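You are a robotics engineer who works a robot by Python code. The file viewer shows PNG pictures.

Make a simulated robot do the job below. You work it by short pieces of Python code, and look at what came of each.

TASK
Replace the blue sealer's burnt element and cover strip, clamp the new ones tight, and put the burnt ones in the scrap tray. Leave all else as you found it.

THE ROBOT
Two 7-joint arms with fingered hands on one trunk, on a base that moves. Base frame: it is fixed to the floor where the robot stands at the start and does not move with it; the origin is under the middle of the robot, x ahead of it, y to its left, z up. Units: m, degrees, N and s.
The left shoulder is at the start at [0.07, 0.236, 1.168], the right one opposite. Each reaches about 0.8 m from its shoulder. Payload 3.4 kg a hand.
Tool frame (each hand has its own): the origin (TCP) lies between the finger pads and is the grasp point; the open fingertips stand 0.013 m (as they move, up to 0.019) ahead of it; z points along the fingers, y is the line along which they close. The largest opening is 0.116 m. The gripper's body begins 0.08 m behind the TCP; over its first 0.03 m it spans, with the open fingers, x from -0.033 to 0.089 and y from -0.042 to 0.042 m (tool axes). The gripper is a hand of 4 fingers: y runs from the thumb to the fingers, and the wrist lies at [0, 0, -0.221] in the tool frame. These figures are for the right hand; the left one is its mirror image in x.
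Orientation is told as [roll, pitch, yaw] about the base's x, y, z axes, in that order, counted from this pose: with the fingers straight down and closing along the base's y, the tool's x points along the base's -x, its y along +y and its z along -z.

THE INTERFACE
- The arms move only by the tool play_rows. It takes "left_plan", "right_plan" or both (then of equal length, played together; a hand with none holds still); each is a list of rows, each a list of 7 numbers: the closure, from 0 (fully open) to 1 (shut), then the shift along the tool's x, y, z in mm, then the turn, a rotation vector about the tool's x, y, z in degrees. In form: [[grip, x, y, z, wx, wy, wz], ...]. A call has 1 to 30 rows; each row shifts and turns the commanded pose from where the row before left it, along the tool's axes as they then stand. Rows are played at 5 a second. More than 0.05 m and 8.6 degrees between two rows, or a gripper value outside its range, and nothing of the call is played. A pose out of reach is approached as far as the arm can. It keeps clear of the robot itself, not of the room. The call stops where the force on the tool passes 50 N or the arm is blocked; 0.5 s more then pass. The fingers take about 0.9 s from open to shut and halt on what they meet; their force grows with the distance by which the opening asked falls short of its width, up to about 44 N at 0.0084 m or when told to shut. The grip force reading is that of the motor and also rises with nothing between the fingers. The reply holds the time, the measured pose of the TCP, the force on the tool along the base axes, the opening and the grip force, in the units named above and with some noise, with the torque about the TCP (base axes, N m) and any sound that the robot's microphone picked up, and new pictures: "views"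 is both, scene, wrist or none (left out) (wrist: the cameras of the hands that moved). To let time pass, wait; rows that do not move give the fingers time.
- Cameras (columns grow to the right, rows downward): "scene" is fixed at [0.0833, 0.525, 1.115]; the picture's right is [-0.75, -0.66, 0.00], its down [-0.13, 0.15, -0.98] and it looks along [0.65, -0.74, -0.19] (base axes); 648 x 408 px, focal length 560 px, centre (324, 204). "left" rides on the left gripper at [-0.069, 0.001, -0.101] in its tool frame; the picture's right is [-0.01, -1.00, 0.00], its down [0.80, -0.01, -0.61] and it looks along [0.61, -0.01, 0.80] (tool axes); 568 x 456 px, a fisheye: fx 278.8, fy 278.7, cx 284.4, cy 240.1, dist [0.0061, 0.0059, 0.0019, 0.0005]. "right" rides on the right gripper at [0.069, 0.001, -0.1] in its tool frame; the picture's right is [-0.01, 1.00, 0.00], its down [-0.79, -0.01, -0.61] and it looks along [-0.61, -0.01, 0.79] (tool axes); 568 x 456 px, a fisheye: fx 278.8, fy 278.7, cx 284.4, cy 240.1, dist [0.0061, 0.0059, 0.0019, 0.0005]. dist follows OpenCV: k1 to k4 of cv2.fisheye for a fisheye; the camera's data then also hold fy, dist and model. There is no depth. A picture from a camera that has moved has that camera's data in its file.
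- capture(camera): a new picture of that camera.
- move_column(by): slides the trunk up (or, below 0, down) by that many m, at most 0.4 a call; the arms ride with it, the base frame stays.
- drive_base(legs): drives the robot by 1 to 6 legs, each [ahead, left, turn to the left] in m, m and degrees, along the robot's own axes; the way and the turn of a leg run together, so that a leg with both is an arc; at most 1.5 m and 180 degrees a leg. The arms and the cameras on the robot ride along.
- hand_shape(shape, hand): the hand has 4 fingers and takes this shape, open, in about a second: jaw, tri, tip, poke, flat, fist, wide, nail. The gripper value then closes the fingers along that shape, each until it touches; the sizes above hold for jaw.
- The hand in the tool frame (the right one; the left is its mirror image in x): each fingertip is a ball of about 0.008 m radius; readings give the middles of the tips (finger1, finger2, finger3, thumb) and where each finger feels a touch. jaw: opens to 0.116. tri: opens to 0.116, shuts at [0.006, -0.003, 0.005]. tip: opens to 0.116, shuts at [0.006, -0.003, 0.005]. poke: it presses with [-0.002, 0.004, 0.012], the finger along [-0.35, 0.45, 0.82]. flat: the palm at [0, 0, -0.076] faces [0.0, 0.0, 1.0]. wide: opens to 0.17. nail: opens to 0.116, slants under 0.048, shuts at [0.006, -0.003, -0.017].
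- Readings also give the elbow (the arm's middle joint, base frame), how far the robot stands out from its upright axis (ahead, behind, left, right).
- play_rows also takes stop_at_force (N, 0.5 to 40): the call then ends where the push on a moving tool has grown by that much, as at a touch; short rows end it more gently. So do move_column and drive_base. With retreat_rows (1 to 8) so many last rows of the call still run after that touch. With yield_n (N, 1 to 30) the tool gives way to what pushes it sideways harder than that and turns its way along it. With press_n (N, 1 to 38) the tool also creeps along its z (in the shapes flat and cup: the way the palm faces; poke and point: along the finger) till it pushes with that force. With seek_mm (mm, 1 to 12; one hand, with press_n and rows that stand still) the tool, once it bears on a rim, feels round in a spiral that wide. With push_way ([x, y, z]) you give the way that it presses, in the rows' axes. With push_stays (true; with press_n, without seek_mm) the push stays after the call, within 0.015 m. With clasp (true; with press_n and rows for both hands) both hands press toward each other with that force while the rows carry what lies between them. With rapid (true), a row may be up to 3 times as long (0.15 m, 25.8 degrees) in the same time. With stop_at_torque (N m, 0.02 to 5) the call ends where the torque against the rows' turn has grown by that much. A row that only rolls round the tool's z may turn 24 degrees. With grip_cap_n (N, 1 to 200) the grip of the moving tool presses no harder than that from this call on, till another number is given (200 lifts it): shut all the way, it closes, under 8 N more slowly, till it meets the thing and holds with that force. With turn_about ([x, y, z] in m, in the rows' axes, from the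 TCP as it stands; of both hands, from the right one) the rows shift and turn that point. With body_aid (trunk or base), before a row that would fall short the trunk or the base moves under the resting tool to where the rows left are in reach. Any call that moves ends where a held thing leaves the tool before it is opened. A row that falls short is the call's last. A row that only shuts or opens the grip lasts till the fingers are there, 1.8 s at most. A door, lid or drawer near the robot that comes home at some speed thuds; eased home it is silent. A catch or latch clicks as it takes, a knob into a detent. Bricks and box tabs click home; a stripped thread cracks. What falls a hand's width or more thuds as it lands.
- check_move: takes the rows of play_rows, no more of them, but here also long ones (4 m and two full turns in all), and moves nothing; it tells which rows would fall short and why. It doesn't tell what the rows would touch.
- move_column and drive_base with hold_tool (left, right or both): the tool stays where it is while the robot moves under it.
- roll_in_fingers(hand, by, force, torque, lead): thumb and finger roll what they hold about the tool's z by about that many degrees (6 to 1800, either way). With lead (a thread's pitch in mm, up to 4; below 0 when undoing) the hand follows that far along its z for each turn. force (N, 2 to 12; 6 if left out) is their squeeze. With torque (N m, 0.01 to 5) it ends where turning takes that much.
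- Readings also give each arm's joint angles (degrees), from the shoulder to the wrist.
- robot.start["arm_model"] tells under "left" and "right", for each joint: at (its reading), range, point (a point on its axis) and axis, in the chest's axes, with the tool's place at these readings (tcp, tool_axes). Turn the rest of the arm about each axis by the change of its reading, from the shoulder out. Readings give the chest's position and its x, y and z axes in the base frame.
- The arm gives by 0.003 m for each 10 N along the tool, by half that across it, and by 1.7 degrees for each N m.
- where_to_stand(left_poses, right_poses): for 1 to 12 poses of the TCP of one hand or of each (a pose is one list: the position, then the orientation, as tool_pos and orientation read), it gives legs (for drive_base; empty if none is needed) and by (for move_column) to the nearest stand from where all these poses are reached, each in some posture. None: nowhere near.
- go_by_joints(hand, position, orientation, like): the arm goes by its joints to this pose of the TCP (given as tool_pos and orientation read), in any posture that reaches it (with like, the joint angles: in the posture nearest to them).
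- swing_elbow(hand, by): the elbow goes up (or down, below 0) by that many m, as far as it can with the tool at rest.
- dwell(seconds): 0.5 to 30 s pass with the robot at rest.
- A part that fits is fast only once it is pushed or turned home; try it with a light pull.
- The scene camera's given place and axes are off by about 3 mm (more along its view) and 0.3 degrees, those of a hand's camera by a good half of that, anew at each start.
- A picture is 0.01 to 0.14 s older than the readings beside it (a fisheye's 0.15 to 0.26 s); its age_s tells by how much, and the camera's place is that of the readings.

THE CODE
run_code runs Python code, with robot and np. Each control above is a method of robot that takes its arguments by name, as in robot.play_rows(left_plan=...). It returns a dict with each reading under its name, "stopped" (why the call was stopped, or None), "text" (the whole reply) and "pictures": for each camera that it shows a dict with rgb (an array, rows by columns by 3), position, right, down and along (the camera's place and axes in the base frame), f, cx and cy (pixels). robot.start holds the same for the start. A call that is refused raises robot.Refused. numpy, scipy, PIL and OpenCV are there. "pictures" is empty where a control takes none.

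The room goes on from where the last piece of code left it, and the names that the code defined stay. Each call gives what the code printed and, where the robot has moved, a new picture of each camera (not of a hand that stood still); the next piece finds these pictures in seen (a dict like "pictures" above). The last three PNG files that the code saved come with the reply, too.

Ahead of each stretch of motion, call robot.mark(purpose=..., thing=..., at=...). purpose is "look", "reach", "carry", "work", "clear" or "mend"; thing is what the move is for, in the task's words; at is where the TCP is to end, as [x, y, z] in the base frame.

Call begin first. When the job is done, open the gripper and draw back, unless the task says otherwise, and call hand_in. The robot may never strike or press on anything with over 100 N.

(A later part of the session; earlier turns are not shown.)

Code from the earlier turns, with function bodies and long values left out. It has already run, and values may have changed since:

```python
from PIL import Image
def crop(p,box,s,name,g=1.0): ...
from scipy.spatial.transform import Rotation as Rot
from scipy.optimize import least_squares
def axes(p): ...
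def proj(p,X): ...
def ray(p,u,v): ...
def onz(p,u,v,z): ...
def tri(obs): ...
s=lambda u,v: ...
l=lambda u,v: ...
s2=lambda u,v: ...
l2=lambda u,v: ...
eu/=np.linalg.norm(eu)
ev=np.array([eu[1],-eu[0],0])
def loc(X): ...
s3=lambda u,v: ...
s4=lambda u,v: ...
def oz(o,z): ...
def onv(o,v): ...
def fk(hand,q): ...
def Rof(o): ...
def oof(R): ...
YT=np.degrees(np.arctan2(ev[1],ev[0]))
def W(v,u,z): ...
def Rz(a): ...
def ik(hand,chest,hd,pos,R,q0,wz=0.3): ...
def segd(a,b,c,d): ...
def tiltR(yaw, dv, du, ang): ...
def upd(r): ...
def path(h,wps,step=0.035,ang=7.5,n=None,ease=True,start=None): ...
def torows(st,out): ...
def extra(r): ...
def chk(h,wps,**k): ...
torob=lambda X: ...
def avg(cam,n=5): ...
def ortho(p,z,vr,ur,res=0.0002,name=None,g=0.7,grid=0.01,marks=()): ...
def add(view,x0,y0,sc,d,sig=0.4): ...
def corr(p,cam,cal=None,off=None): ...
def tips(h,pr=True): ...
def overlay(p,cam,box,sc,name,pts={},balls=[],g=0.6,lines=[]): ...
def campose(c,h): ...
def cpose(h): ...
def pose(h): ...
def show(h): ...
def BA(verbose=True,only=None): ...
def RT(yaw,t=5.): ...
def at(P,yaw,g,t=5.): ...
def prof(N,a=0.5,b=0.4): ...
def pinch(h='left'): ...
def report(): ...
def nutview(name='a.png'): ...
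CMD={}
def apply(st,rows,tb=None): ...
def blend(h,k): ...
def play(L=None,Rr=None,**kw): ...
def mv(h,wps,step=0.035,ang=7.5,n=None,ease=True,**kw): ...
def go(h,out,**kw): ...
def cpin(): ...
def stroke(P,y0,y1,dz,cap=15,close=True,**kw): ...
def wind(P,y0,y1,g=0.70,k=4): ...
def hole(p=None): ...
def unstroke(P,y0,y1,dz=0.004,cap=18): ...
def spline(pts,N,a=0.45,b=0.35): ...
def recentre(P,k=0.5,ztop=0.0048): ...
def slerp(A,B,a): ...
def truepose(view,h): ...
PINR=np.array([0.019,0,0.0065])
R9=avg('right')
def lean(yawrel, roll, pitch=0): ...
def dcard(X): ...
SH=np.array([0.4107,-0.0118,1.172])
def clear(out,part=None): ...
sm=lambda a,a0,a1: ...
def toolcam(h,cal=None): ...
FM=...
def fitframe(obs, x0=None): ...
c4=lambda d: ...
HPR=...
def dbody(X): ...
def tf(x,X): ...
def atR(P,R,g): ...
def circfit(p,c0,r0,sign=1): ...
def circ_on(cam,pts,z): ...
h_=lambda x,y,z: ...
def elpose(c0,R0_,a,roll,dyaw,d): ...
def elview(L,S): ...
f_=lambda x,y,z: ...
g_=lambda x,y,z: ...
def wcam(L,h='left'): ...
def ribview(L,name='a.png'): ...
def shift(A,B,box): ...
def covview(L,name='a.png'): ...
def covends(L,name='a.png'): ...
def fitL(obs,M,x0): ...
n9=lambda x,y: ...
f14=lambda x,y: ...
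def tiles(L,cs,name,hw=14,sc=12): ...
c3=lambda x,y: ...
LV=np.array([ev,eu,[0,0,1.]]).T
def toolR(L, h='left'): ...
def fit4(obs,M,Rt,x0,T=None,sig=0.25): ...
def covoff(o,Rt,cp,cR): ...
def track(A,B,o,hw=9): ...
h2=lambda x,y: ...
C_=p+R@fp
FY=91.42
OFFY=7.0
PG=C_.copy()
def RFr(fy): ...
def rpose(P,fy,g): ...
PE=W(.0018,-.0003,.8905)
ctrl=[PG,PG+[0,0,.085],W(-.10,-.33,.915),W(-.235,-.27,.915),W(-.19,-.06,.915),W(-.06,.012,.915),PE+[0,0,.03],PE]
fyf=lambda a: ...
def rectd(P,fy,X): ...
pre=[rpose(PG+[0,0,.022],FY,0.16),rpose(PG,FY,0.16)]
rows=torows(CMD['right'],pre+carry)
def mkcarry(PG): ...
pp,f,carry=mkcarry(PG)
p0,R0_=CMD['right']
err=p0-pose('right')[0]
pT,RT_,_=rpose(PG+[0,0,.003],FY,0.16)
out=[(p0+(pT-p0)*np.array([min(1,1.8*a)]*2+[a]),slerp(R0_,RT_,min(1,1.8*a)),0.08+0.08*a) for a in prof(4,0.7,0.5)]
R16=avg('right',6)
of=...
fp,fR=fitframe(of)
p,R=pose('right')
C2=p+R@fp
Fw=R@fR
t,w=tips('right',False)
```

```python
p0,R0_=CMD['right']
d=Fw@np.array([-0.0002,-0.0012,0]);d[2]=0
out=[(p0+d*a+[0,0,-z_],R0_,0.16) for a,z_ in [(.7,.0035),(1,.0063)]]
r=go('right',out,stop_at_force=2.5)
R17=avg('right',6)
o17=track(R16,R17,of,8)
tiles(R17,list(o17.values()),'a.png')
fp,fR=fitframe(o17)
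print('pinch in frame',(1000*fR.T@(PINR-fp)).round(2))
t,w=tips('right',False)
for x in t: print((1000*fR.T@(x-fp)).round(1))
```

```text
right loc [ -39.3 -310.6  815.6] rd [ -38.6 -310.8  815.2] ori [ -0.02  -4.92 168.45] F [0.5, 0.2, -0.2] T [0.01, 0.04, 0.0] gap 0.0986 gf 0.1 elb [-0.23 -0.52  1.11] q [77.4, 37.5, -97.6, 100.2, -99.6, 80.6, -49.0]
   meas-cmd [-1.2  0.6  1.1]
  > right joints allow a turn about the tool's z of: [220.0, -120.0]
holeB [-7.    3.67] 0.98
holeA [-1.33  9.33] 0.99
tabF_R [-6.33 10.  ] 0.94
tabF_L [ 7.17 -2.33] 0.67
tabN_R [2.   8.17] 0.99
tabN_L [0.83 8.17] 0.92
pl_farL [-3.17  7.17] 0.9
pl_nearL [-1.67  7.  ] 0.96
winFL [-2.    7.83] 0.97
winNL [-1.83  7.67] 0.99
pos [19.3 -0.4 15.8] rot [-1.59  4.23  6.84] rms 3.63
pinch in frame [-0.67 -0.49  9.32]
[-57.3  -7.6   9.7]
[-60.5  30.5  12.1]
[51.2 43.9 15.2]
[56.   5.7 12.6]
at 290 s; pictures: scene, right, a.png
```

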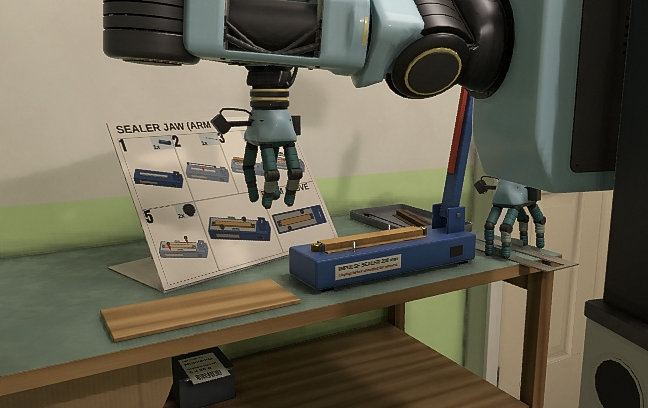

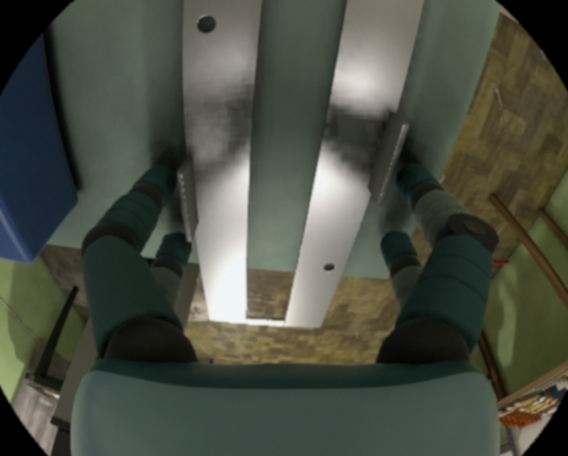

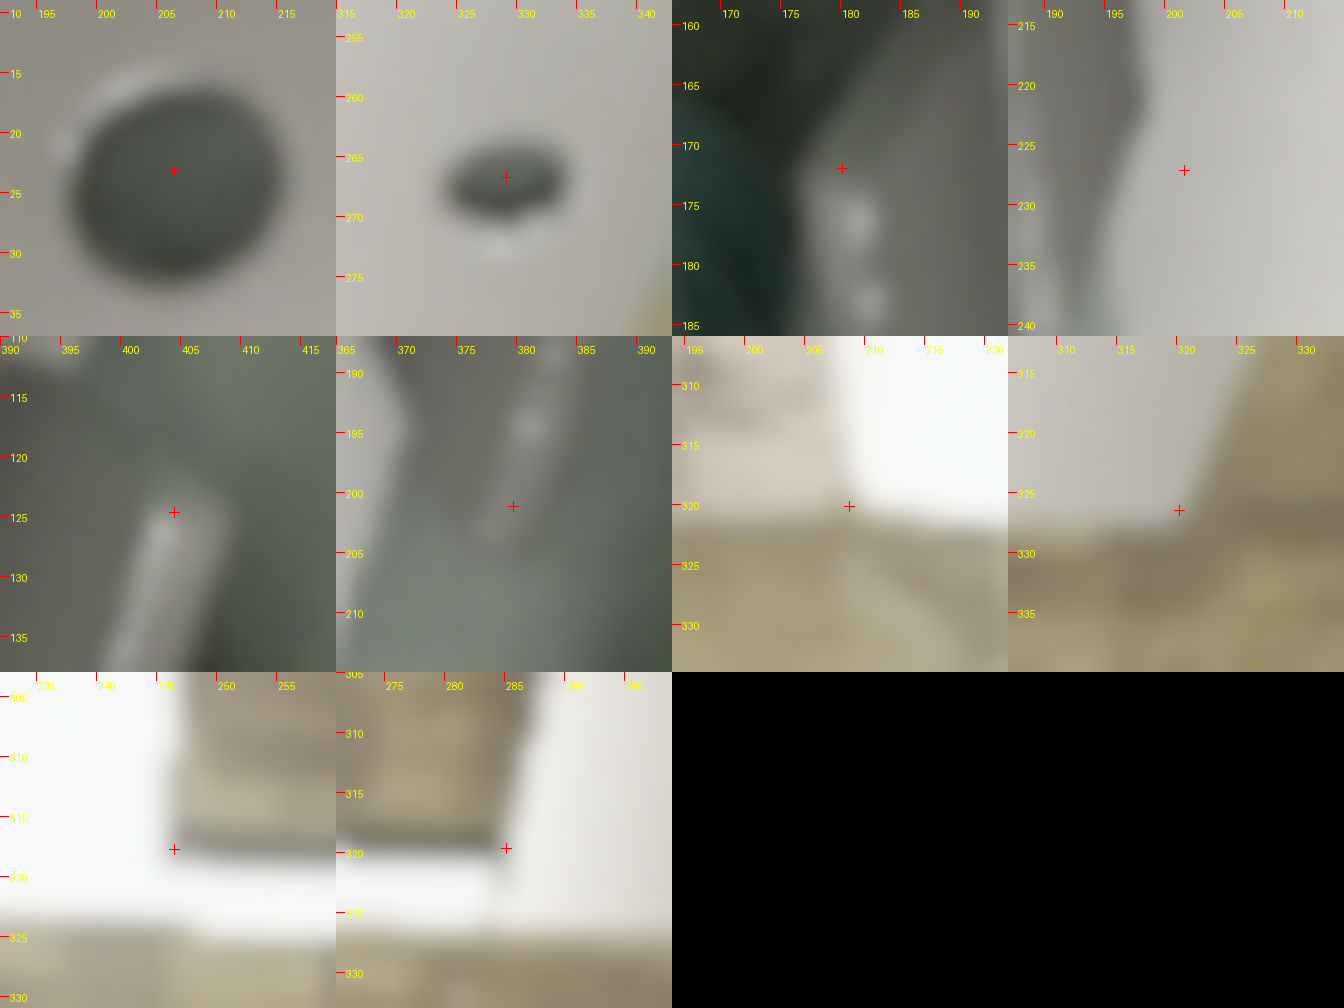

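```python
o17={'holeB':(205.8,23.8),'holeA':(329,267.3),'tabF_R':(179.6,172.3),'tabN_R':(405,124.5),'tabN_L':(379,202.3),'pl_farL':(209,321.2),'pl_nearL':(320.4,327.7),'winFL':(246.6,319),'winNL':(284.6,320)}
fp,fR=fitframe(o17)
print('pinch in frame',(1000*fR.T@(PINR-fp)).round(2))
for x in t: print((1000*fR.T@(x-fp)).round(1))
tiles(R9,[(212,18.5),(333,268),(209,313),(323,323),(187,165),(409,120),(381,200),(247,312)],'a.png')
```

```text
pos [19.3 -1.1 13.3] rot [0.7  4.55 6.86] rms 0.66
pinch in frame [-1.   -0.4   6.85]
[-57.5  -7.6   9.4]
[-60.7  30.5  12.1]
[51.  44.1 10.8]
[55.8  5.9  7.9]
at 290 s; pictures: a.png
```

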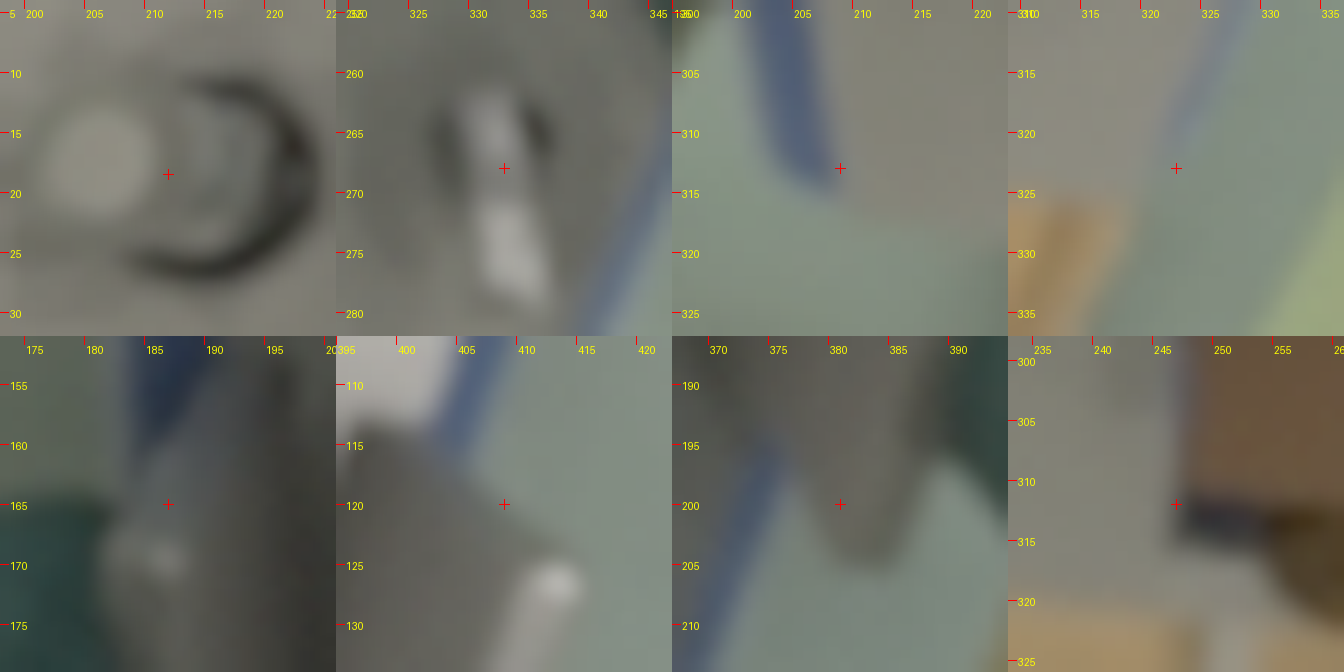

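```python
p0,R0_=CMD['right']
r=go('right',[(p0,R0_,0.45)]*3,grip_cap_n=20)
print(r.get('right_touch'))
R18=avg('right',6)
o18=track(R17,R18,o17,8)
fp,fR=fitframe(o18)
print('pinch in frame',(1000*fR.T@(PINR-fp)).round(2))
t,w=tips('right',False)
for x in t: print((1000*fR.T@(x-fp)).round(1))
Image.fromarray(R18['rgb']).resize((1136,912),Image.BICUBIC).save('a.png')
```

```text
right loc [ -38.5 -312.7  815.7] rd [ -39.2 -311.6  814.2] ori [  0.1   -5.1  168.43] F [0.6, -0.8, 1.0] T [0.0, 0.1, 0.02] gap 0.0686 gf 18.8 elb [-0.23 -0.52  1.12] q [77.4, 37.4, -97.6, 100.0, -99.6, 80.7, -49.0]
   meas-cmd [-0.1 -1.6  1. ]
  > right_touch: [[0.0191, 0.0452, 0.0039], [-0.0143, 0.0361, 0.0135], [-0.0139, -0.0359, 0.0125], [0.0184, -0.0418, 0.0037]]
  > right joints allow a turn about the tool's z of: [220.0, -120.0]
[[0.0191, 0.0452, 0.0039], [-0.0143, 0.0361, 0.0135], [-0.0139, -0.0359, 0.0125], [0.0184, -0.0418, 0.0037]]
holeB [5.67 0.  ] 0.99
holeA [5.33 1.67] 0.88
tabF_R [5.5 1.5] 0.97
tabN_R [7.67 2.  ] 0.97
tabN_L [  7.83 -10.  ] 0.77
pl_farL [4.5 1.5] 0.95
pl_nearL [4.67 0.5 ] 0.96
winFL [4.67 1.67] 0.97
winNL [5.   1.17] 0.98
pos [19.5  1.8 13.2] rot [2.54 4.14 6.38] rms 2.72
pinch in frame [2.06 0.22 6.63]
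[-47.2  -5.8  10.5]
[-34.7  33.8  13.6]
[30.7 41.7 10.5]
[50.   5.7  7. ]
at 292 s; pictures: scene, right, a.png
```

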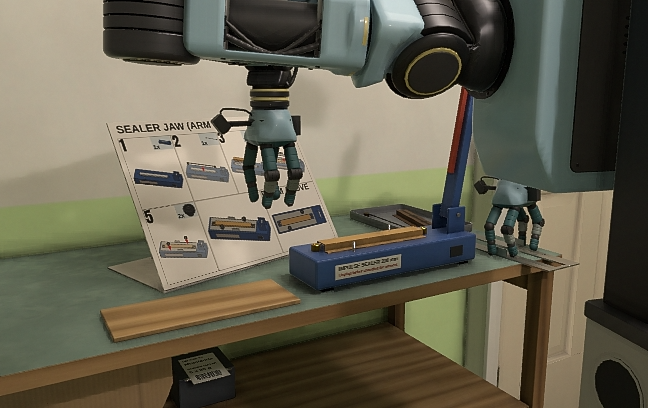

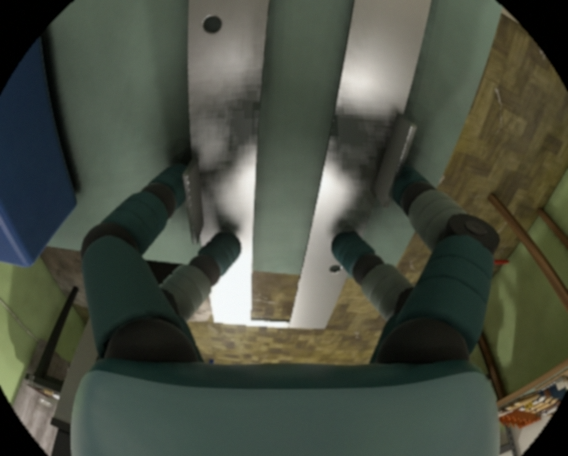

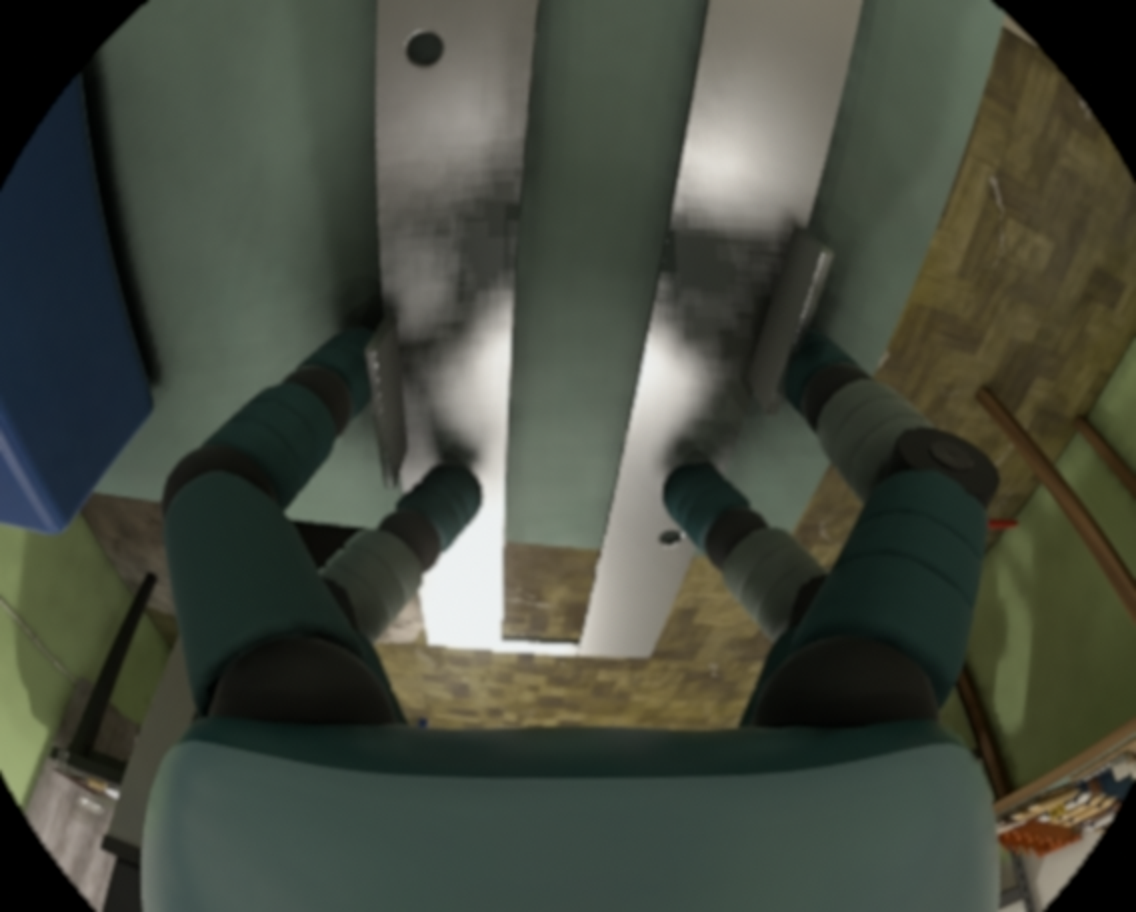

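```python
o18.pop('tabN_L');fp,fR=fitframe(o18)
p0,R0_=CMD['right'];PG2=p0+R0_@PINR
PE=W(.003,-.0003,.8908)
pp,f,_=mkcarry(PG2)
yaw0=oof(R0_)[2]-YT-90-OFFY
fyf2=lambda a: -1.0+(yaw0+1.0)*(1-np.interp(a,[0.10,0.2,0.72,0.82],[0,0.08,0.95,1]))
carry=[rpose(PG2+[0,0,.003],yaw0,0.45)]+[rpose(q,fyf2(a),0.45) for q,a in zip(pp,f)]
robot.mark(purpose="carry",thing="clamp frame",at=[float(x) for x in carry[-1][0]])
r=go('right',carry)
print(r.get('right_touch'))
R19=avg('right',6);L78=avg('left',6);S78=avg('scene',4)
Image.fromarray(R19['rgb']).resize((1136,912),Image.BICUBIC).save('a.png')
crop(L78,(205,170,365,390),5,'b.png',0.6)
crop(S78,(280,190,460,275),7,'c.png',0.7)
```

```text
pos [18.9  1.6 12. ] rot [0.01 4.74 6.54] rms 0.65
right loc [ -0.3  19.5 896.7] rd [  0.8  19.7 896.1] ori [ 0.09 -4.96 76.46] F [0.2, -0.4, -3.7] T [0.08, -0.03, -0.02] gap 0.0631 gf 4.4 elb [-0.15 -0.27  1.13] q [82.9, -19.2, -91.1, 62.0, -94.0, 83.5, 60.1]
   meas-cmd [-1.4  1.5 -2.2]
  > right_touch: [[0.0188, 0.0453, 0.0036], -, -, [0.0185, -0.0422, 0.0036]]
  > right joints allow a turn about the tool's z of: [110.0, -230.0]
[[0.0188, 0.0453, 0.0036], None, None, [0.0185, -0.0422, 0.0036]]
at 297 s; pictures: scene, right, a.png, b.png, c.png
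```

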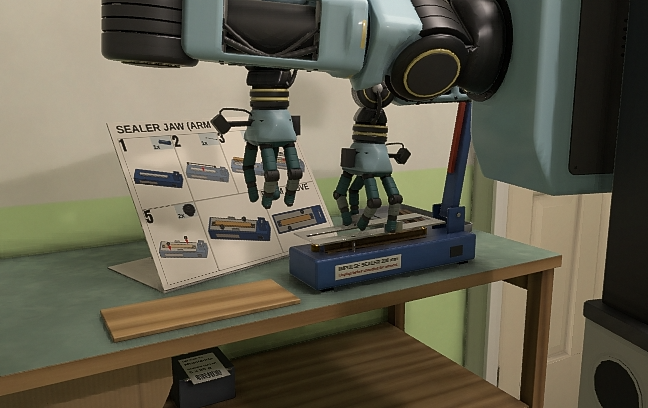

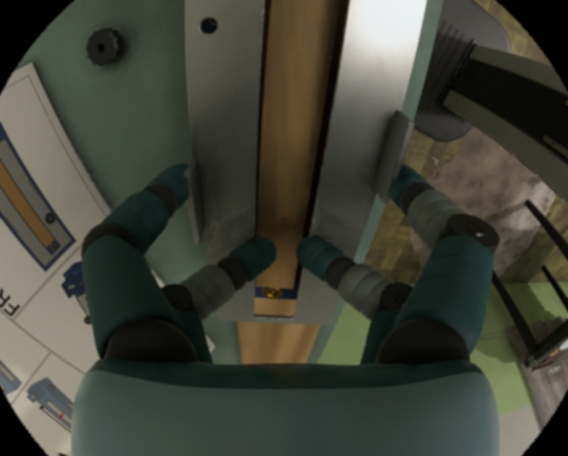

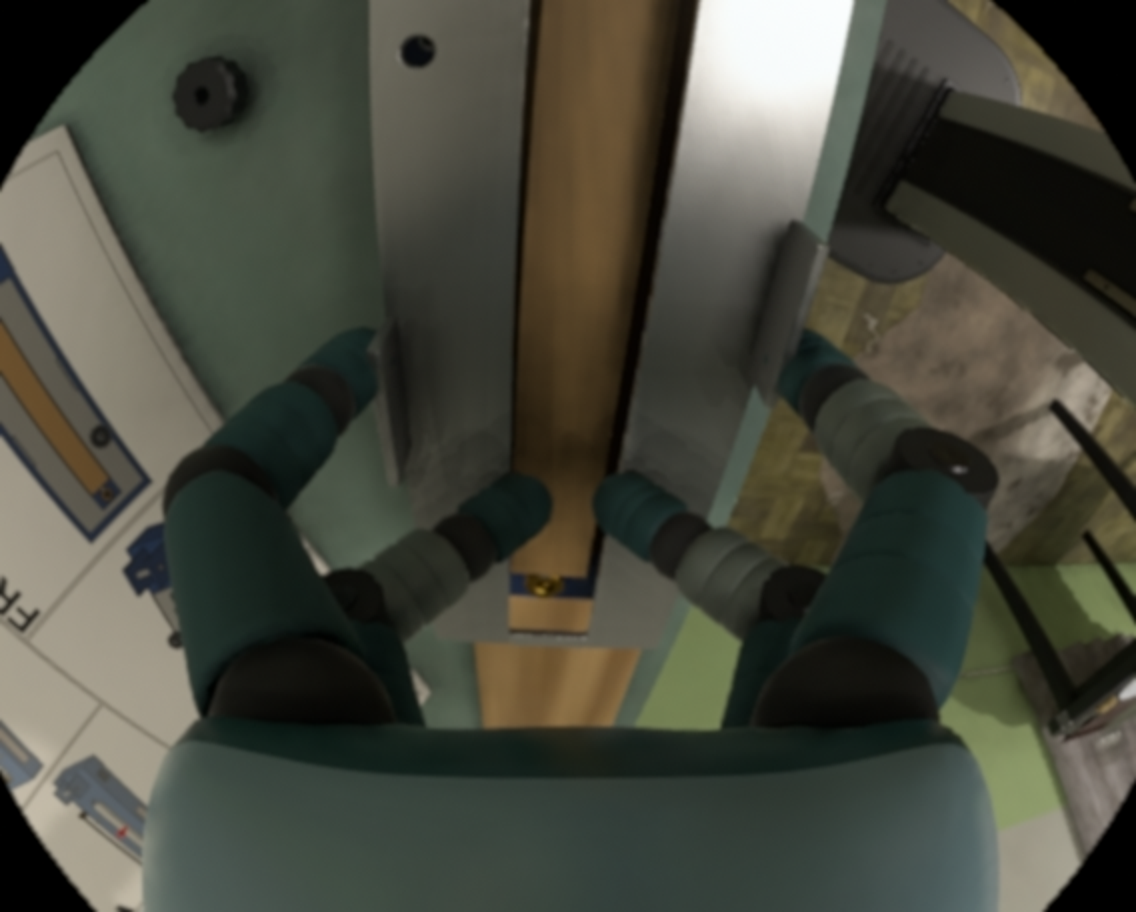

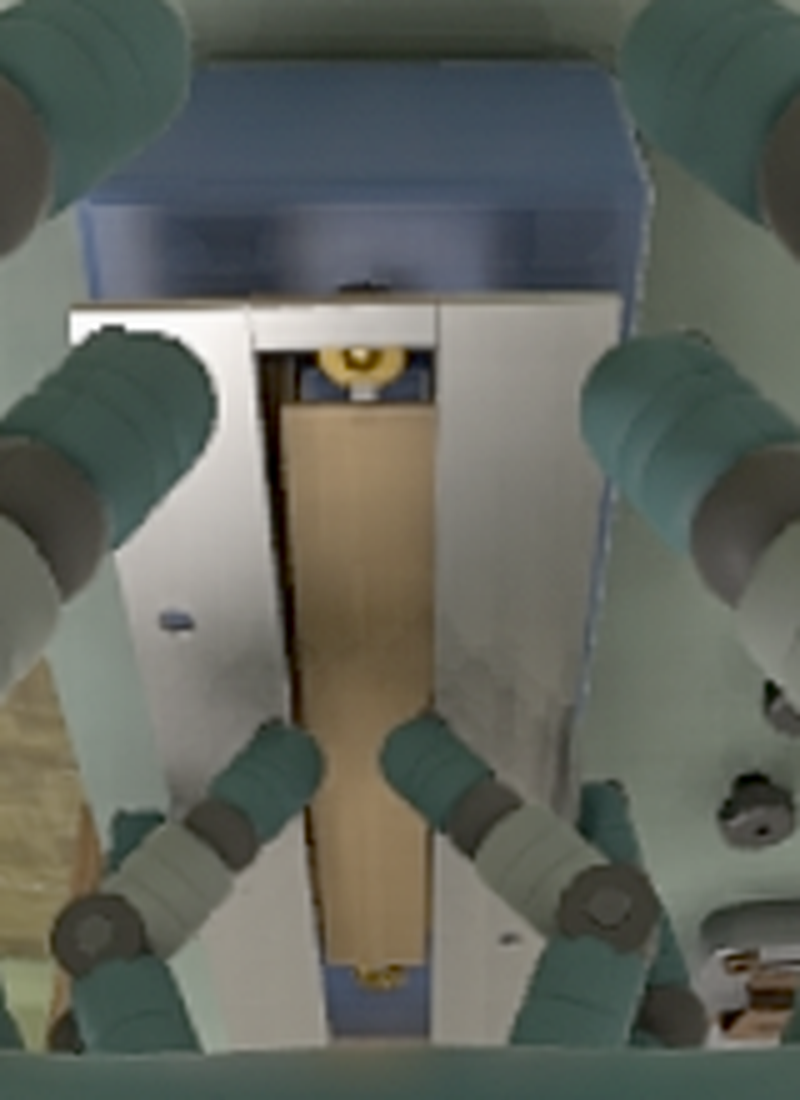

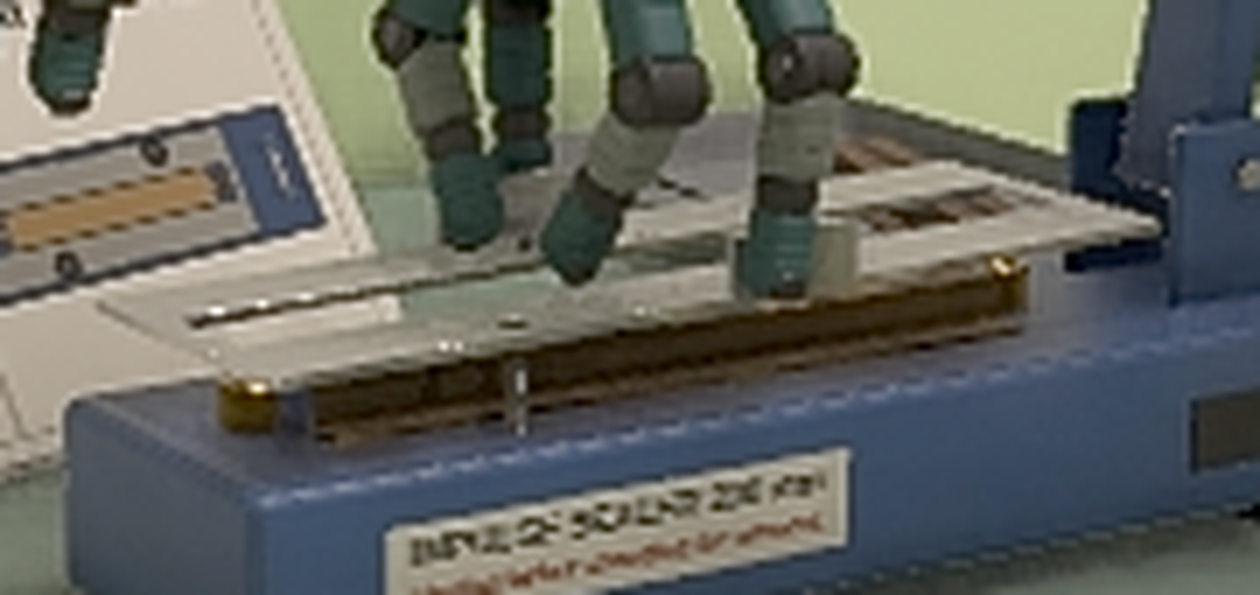

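```python
o19={'holeB':(208.7,25.3),'tabF_R':(185.5,174),'tabN_R':(411.5,124),'pl_nearL':(327,323.5),'winFL':(254.5,315.5),'winNL':(294,316.5),'tabF_L':(196,241),'tabN_L':(386,201)}
tiles(R19,list(o19.values())+[(271.5,293),(257,288),(296,289),(262,60)],'a.png')
tips('right')
c5=lambda x,y:(205+x/5,170+y/5)
oL={'holeA':c5(176,620),'holeB':c5(511,938),'pl_nearL':c5(70,307),'pl_farL':c5(619,298),'winNL':c5(254,350),'winFL':c5(436,347)}
tiles(L78,list(oL.values())+[c5(362,357),c5(282,404),c5(436,404),c5(327,964),c5(423,962),c5(378,975)],'b.png')
```

```text
tips tool [[19.3, 49.7, 4.6], [-18.8, 23.6, 3.4], [-19.1, -23.6, 3.3], [19.3, -47.3, 4.1]] 
 loc [[-47.7, -4.6, 890.5], [-25.8, 35.9, 895.0], [21.0, 41.3, 895.0], [48.7, 5.9, 890.9]]
at 297 s; pictures: a.png, b.png
```

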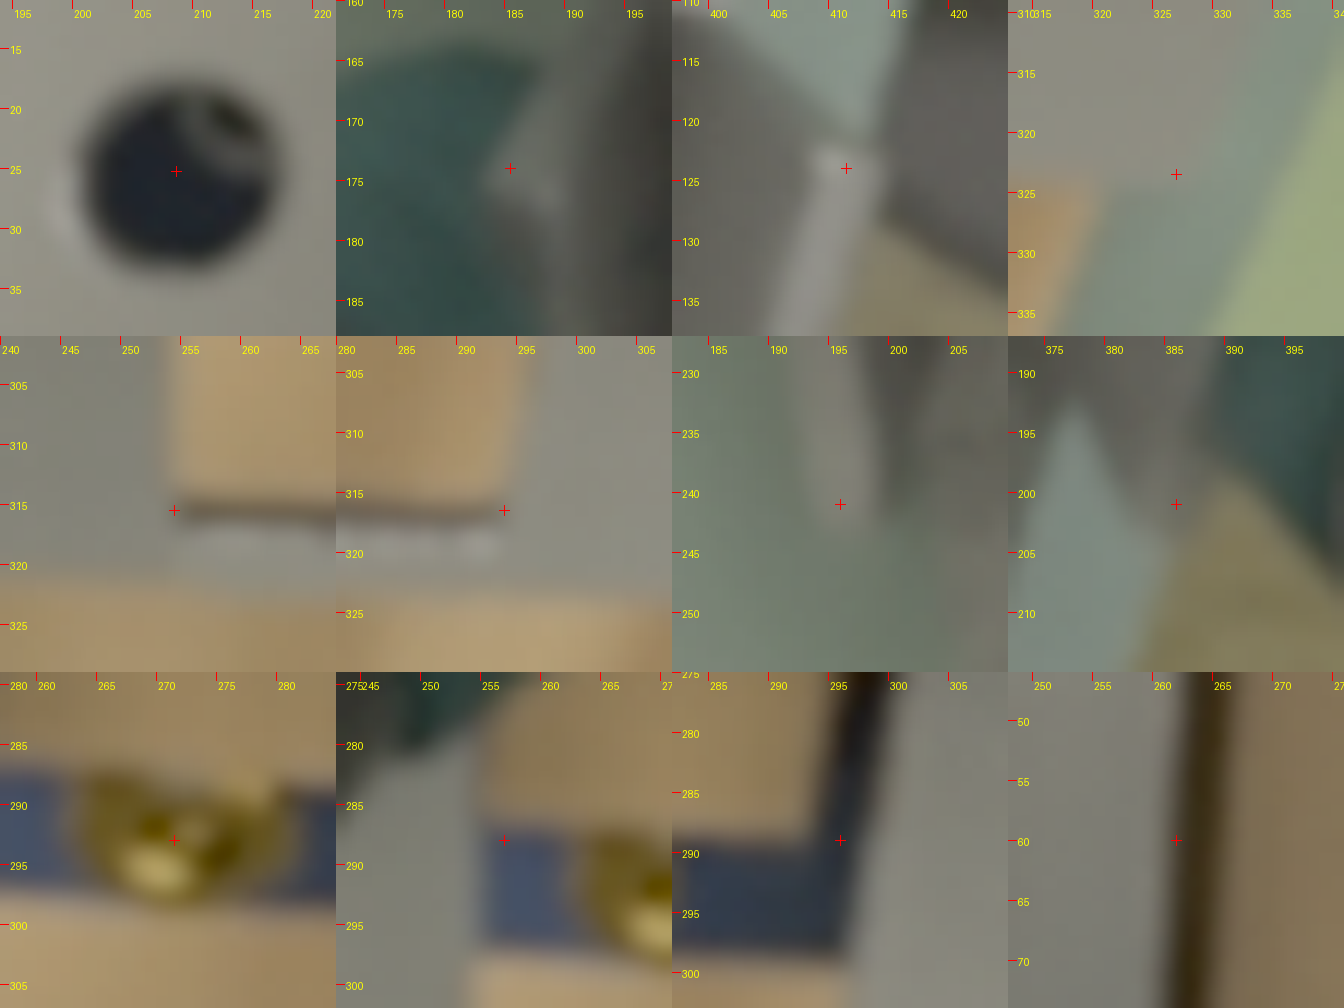

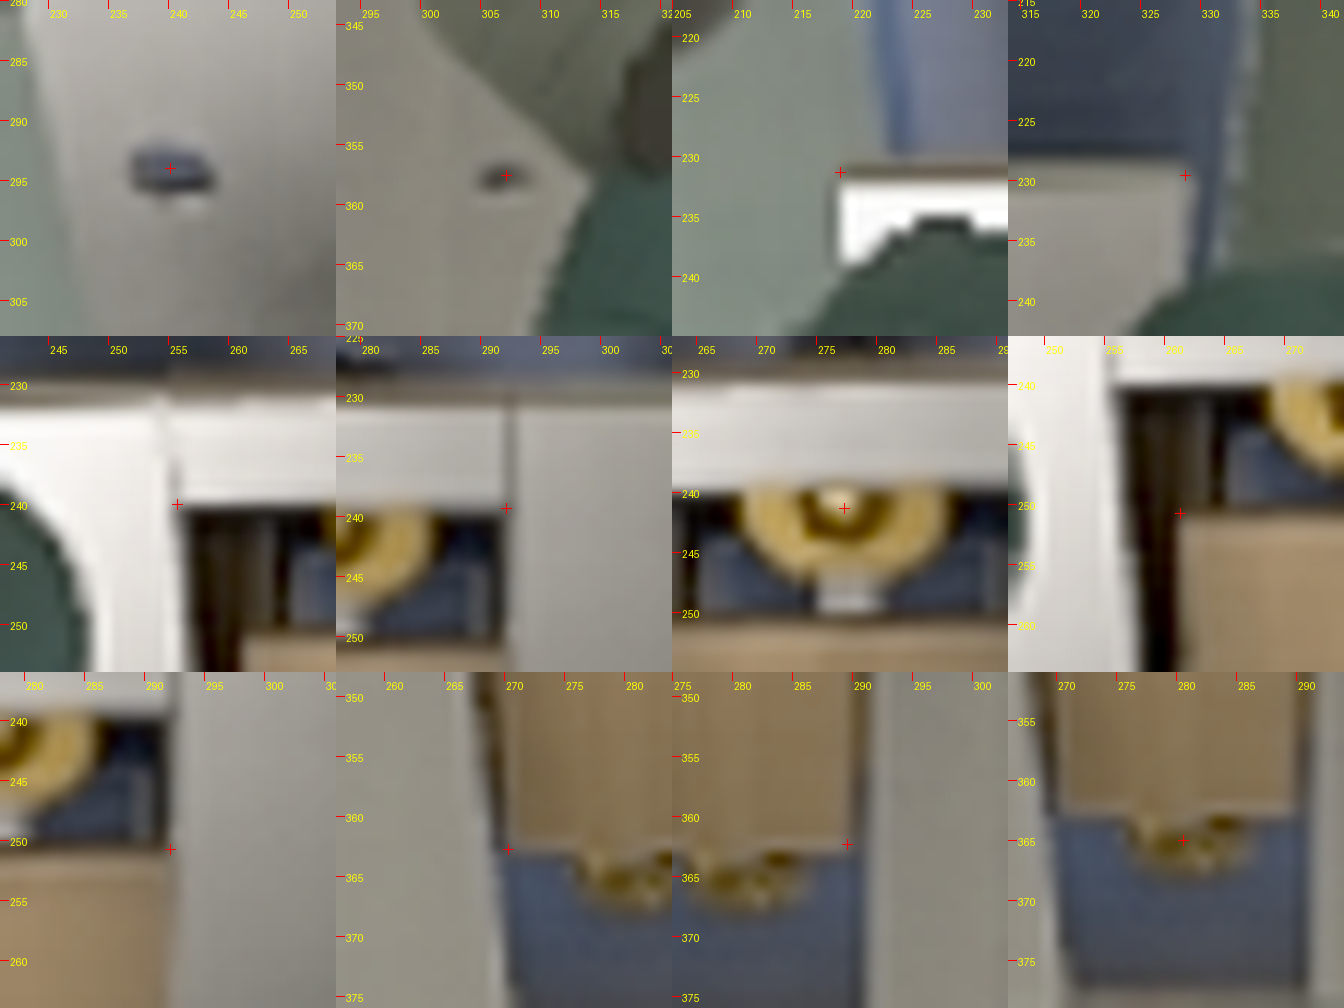

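```python
SM3={'P1':(0,.1124,.0005),'P2':(0,-.1124,.0005),'A':(-.0338,.0595,.007),'B':(.0338,-.0595,.007),'cNL':(-.0139,.1024,.003),'cFL':(.0129,.1024,.003),'cNR':(-.0138,-.1006,.003),'cFR':(.013,-.1006,.003)}
FM['winNR']=(-.0142,-.1223,0);FM['winFR']=(.0142,-.1223,0)
ORG=W(.0015,-.0002,.866)
def joint(views,pr=True):
    """views: (camera name, picture, frame obs, sealer obs) -> frame pose in sealer axes"""
    def cams(x):
        out=[]
        for i,(cn_,L_,_,_) in enumerate(views): out.append(corr(L_,cn_,off=x[6+6*i:12+6*i]))
        return out
    def f(x):
        Rf_=Rot.from_rotvec(x[3:6]).as_matrix();res=[]
        for i,((cn_,L_,fo,so),c_) in enumerate(zip(views,cams(x))):
            for k,uv in fo.items(): res+=list((proj(c_,ORG+LV@(x[:3]+Rf_@np.array(FM[k])))[0]-uv)/0.5)
            for k,uv in so.items(): res+=list((proj(c_,ORG+LV@np.array(SM3[k]))[0]-uv)/(0.8 if k=='B' else 0.5))
            o=x[6+6*i:12+6*i];res+=list(o[:3]/0.002)+list(np.degrees(o[3:])/0.3)
        return np.array(res)
    s_=least_squares(f,np.r_[0,0,.015,np.zeros(3+6*len(views))],x_scale=1e-3);x=s_.x
    Rf_=Rot.from_rotvec(x[3:6]).as_matrix()
    sd=np.sqrt(np.diag(np.linalg.inv(s_.jac.T@s_.jac)))
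    print('frame',(x[:3]*1000).round(2),'rot',np.degrees(x[3:6]).round(2),'sd',(sd[:3]*1000).round(2),np.degrees(sd[3:6]).round(2),'rms',np.sqrt((s_.fun**2).mean()).round(2))
    for k,s in [('holeA','A'),('holeB','B')]: print(k,(1000*(x[:3]+Rf_@np.array(FM[k])-np.array(SM3[s]))).round(2))
    for u_ in (.1015,-.1015): print('window at',u_,(1000*(x[:3]+Rf_@[0,u_,0]-[-.00045,u_,.003])).round(2))
    if pr: print(np.round(s_.fun*.5,1))
    return x
fL={'holeA':(240.3,294.2),'holeB':(306.9,357.8),'pl_nearL':(218.8,232),'pl_farL':(329,230.4),'winNL':(255.7,240.2),'winFL':(292.3,239.6)}
sL={'P1':(277,240.7),'cNL':(261.2,251.2),'cNR':(270.3,362.8),'cFR':(289.1,362.7),'P2':(280.8,365.2)}
fRr={'holeB':(208.8,25.4),'tabF_R':(185.5,174.5),'tabN_R':(411.5,123.3),'winFL':(254.3,317),'winNL':(293.6,318),'tabF_L':(196,242)}
sRr={'B':(214.5,19.5),'P1':(272.6,292.6),'cNL':(293.3,289.2)}
x=joint([('left',L78,fL,sL),('right',R19,fRr,sRr)])
fp,fR=fitframe(fRr);print('pinch in frame',(1000*fR.T@(PINR-fp)).round(2))
```

```text
frame [-0.76  2.05 16.91] rot [-0.98  0.59  0.53] sd [0.22 0.26 0.42] [0.21 0.37 0.12] rms 0.72
holeA [-1.41  1.93  9.25]
holeB [-0.11  2.17 10.57]
window at 0.1015 [-1.25  2.03 12.18]
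window at -0.1015 [ 0.63  2.07 15.64]
[-0.1  0.2 -0.2 -0.7  0.2  0.3  0.1 -0.2  0.3 -0.2 -0.2 -0.3  0.  -0.  -0.1  0.5 -0.   0.2  0.4  0.3 -0.5  0.   0.1 -0.4 -0.  -0.1  0.4 -0.  -0.2 -0.4  0.1
  0.6  0.2 -0.4  0.4 -0.5 -1.   0.7  0.3  0.   0.4  0.5  0.   0.3 -0.6 -0.7  0.1 -0.   0.1 -0.4 -0.4 -0.6]
pos [19.2  1.6 13. ] rot [-0.87  5.68  5.36] rms 0.46
pinch in frame [ 1.55 -0.26  6.48]
at 297 s; pictures: none, as the robot has not moved
```

```python
def fmove(dv,du,dz,rv=(0,0,0),steps=((0.7,0.5),(1,1)),g=0.45,**kw):
    p0,R0_=CMD['right'];P_=p0+R0_@np.array([.019,.0016,.010]);out=[]
    for a,b in steps:
        Q=Rot.from_rotvec(LV@np.radians(rv)*a).as_matrix()@R0_
        out.append((P_+a*(dv*ev+du*eu)/1000+[0,0,b*dz/1000]-Q@np.array([.019,.0016,.010]),Q,g))
    r=go('right',out,**kw);print(r.get('right_touch'));return r
r=fmove(0.6,-2.0,-4.5,(0.8,-0.4,-0.8))
R20=avg('right',6);L79=avg('left',6)
def trk(A,B,o,hw=6):
    res={}
    for k,(x,y) in o.items():
        x0,y0=int(x-hw),max(0,int(y-hw));s,c=shift(A,B,(x0,y0,x0+2*hw,y0+2*hw));res[k]=(round(x+s[0],1),round(y+s[1],1))
    return res
fL2=trk(L78,L79,fL);sL2=trk(L78,L79,sL,4);fR2=trk(R19,R20,fRr,11);sR2=trk(R19,R20,{k:sRr[k] for k in ['P1','cNL']},5)
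print(fL2,sL2,fR2,sR2)
tiles(L79,list(fL2.values())+list(sL2.values()),'b.png');tiles(R20,list(fR2.values())+list(sR2.values()),'a.png')
```

```text
right loc [  2.   16.2 892.7] rd [  2.6  16.3 892.4] ori [-0.25 -5.5  75.34] F [-0.4, -0.5, -3.4] T [0.08, -0.04, -0.02] gap 0.063 gf 3.8 elb [-0.15 -0.27  1.13] q [82.4, -18.1, -91.3, 63.1, -94.4, 82.5, 61.1]
   meas-cmd [ 0.1  0.4 -1.9]
  > right_touch: [[0.0187, 0.0449, 0.004], -, -, [0.0174, -0.0419, 0.0046]]
  > right joints allow a turn about the tool's z of: [110.0, -230.0]
[[0.0187, 0.0449, 0.004], None, None, [0.0174, -0.0419, 0.0046]]
{'holeA': (np.float64(243.8), np.float64(292.7)), 'holeB': (np.float64(307.9), np.float64(356.0)), 'pl_nearL': (np.float64(225.0), np.float64(230.8)), 'pl_farL': (np.float64(333.2), np.float64(231.9)), 'winNL': (np.float64(261.2), np.float64(240.2)), 'winFL': (np.float64(296.8), np.float64(240.3))} {'P1': (np.float64(277.2), np.float64(240.7)), 'cNL': (np.float64(266.2), np.float64(251.4)), 'cNR': (np.float64(270.3), np.float64(356.1)), 'cFR': (np.float64(289.4), np.float64(362.9)), 'P2': (np.float64(280.5), np.float64(365.2))} {'holeB': (np.float64(209.0), np.float64(25.2)), 'tabF_R': (np.float64(186.2), np.float64(174.3)), 'tabN_R': (np.float64(415.5), np.float64(122.5)), 'winFL': (np.float64(255.8), np.float64(316.0)), 'winNL': (np.float64(297.4), np.float64(316.7)), 'tabF_L': (np.float64(196.7), np.float64(241.0))} {'P1': (np.float64(278.6), np.float64(298.8)), 'cNL': (np.float64(294.1), np.float64(294.4))}
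at 298 s; pictures: scene, right, b.png, a.png
```

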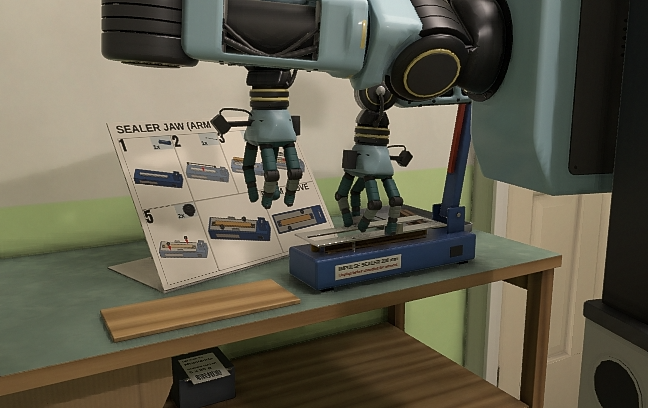

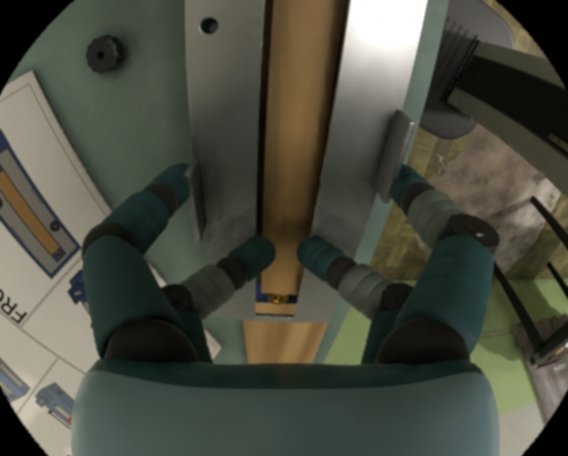

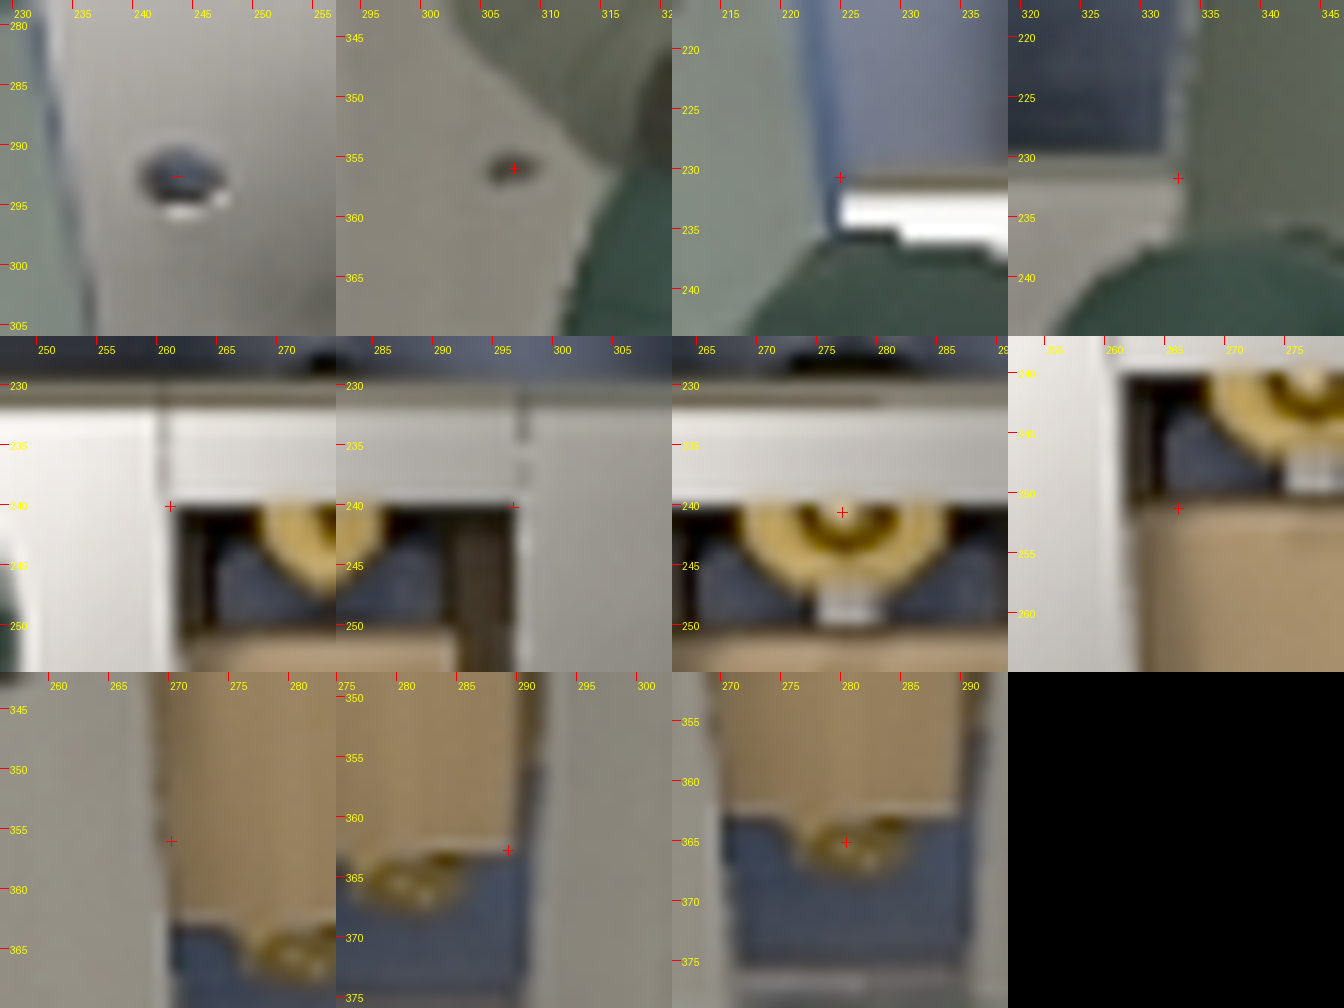

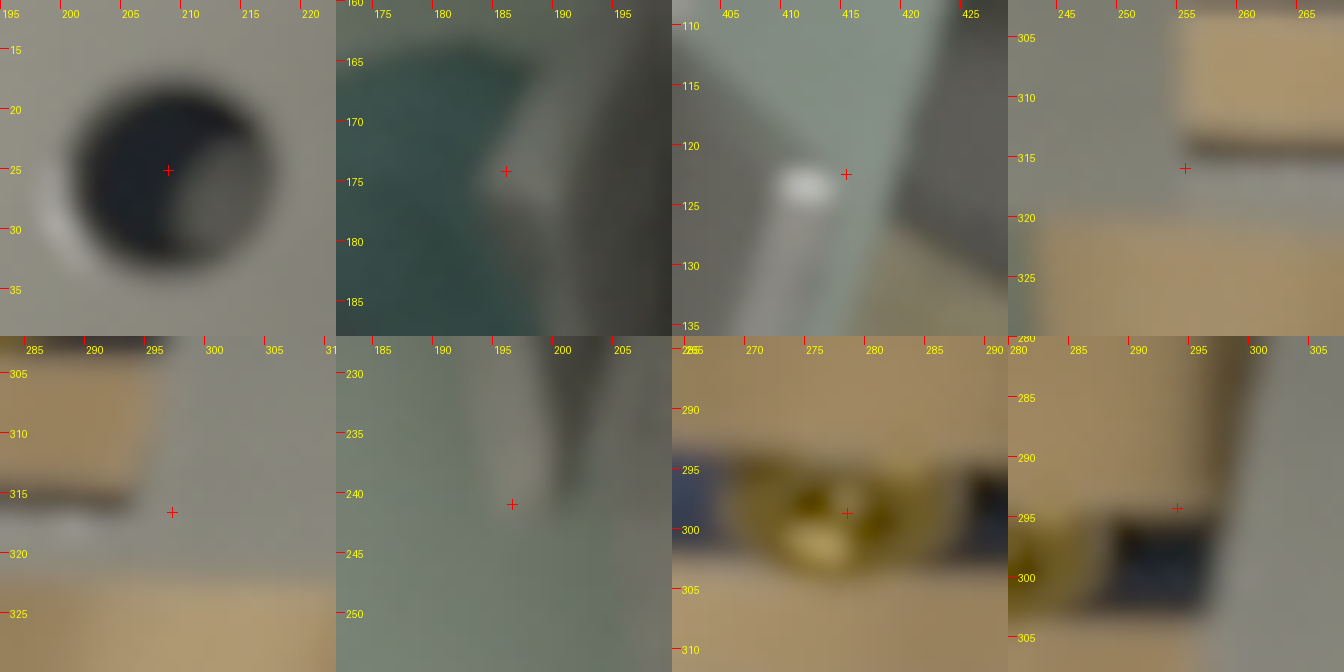

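```python
fL2={'holeA':(244.2,292.7),'holeB':(307.8,356.1),'pl_nearL':(224.9,232),'pl_farL':(333.4,231.8),'winNL':(261.3,240.1),'winFL':(296.8,240.3)}
sL2={'P1':(277.2,240.6),'cFL':(292,251.1),'cFR':(289.4,362.8),'P2':(280.8,365.3)}
fR2={'holeB':(209.3,25.6),'tabF_R':(186,174.5),'tabN_R':(412,123.2),'winFL':(255.7,315.6),'winNL':(294.3,316.8),'tabF_L':(197,241)}
sR2={'B':(214.2,27),'P1':(278.2,298.4)}
x=joint([('left',L79,fL2,sL2),('right',R20,fR2,sR2)])
fp,fR=fitframe(fR2);print('pinch in frame',(1000*fR.T@(PINR-fp)).round(2))
```

```text
frame [ 1.06 -0.78 12.83] rot [-0.67  0.57 -0.38] sd [0.23 0.27 0.46] [0.21 0.38 0.13] rms 0.71
holeA [ 1.36 -0.35  5.46]
holeB [ 0.76 -1.2   6.2 ]
window at 0.1015 [ 2.18 -0.79  8.63]
window at -0.1015 [ 0.83 -0.77 11.03]
[-0.2  0.5 -0.5 -0.6  0.2  0.1 -0.2 -0.4  0.1 -0.   0.1 -0.4  0.   0.2  0.3  0.5  0.4  0.3 -0.2  0.   0.1 -0.4 -0.  -0.1  0.3 -0.1 -0.4 -0.5  0.5  0.4  0.1
 -0.4 -0.  -0.4 -0.8  0.7  0.3  0.3  0.4  0.6 -0.2 -0.5  0.1  0.   0.1 -0.3 -0.4 -0.5]
pos [19.3  1.9 13.2] rot [-1.32  6.08  5.18] rms 0.40
pinch in frame [ 1.78 -0.25  6.76]
at 298 s; pictures: none, as the robot has not moved
```

```python
r=fmove(-0.95,0.6,-4.2,(0.5,-0.3,0.15),steps=((0.9,0.35),(1,1)),stop_at_force=2.0)
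R21=avg('right',6);L80=avg('left',6)
fL3=trk(L79,L80,fL2);fR3=trk(R20,R21,fR2,11)
print(fL3,fR3)
tiles(L80,list(fL3.values())+list(sL2.values()),'b.png');tiles(R21,list(fR3.values())+[(278,304)],'a.png')
```

```text
right loc [  2.   16.5 889.5] rd [  2.3  16.5 889.7] ori [-0.55 -6.18 75.98] F [0.9, -0.9, -2.8] T [0.09, 0.0, 0.0] gap 0.063 gf 4.9 elb [-0.15 -0.28  1.13] q [82.0, -17.5, -91.6, 64.0, -94.8, 81.7, 60.9]
   meas-cmd [ 1.2  0.2 -1.2]
  > right_touch: [[0.0186, 0.0451, 0.0036], -, -, [0.0175, -0.0423, 0.0037]]
  > right joints allow a turn about the tool's z of: [110.0, -230.0]
[[0.0186, 0.0451, 0.0036], None, None, [0.0175, -0.0423, 0.0037]]
{'holeA': (np.float64(242.4), np.float64(290.4)), 'holeB': (np.float64(306.8), np.float64(352.8)), 'pl_nearL': (np.float64(221.6), np.float64(231.8)), 'pl_farL': (np.float64(328.9), np.float64(228.5)), 'winNL': (np.float64(257.5), np.float64(237.6)), 'winFL': (np.float64(293.0), np.float64(237.6))} {'holeB': (np.float64(208.0), np.float64(26.9)), 'tabF_R': (np.float64(186.5), np.float64(175.5)), 'tabN_R': (np.float64(413.3), np.float64(123.9)), 'winFL': (np.float64(256.9), np.float64(316.3)), 'winNL': (np.float64(295.8), np.float64(317.1)), 'tabF_L': (np.float64(197.8), np.float64(241.0))}
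at 299 s; pictures: scene, right, b.png, a.png
```

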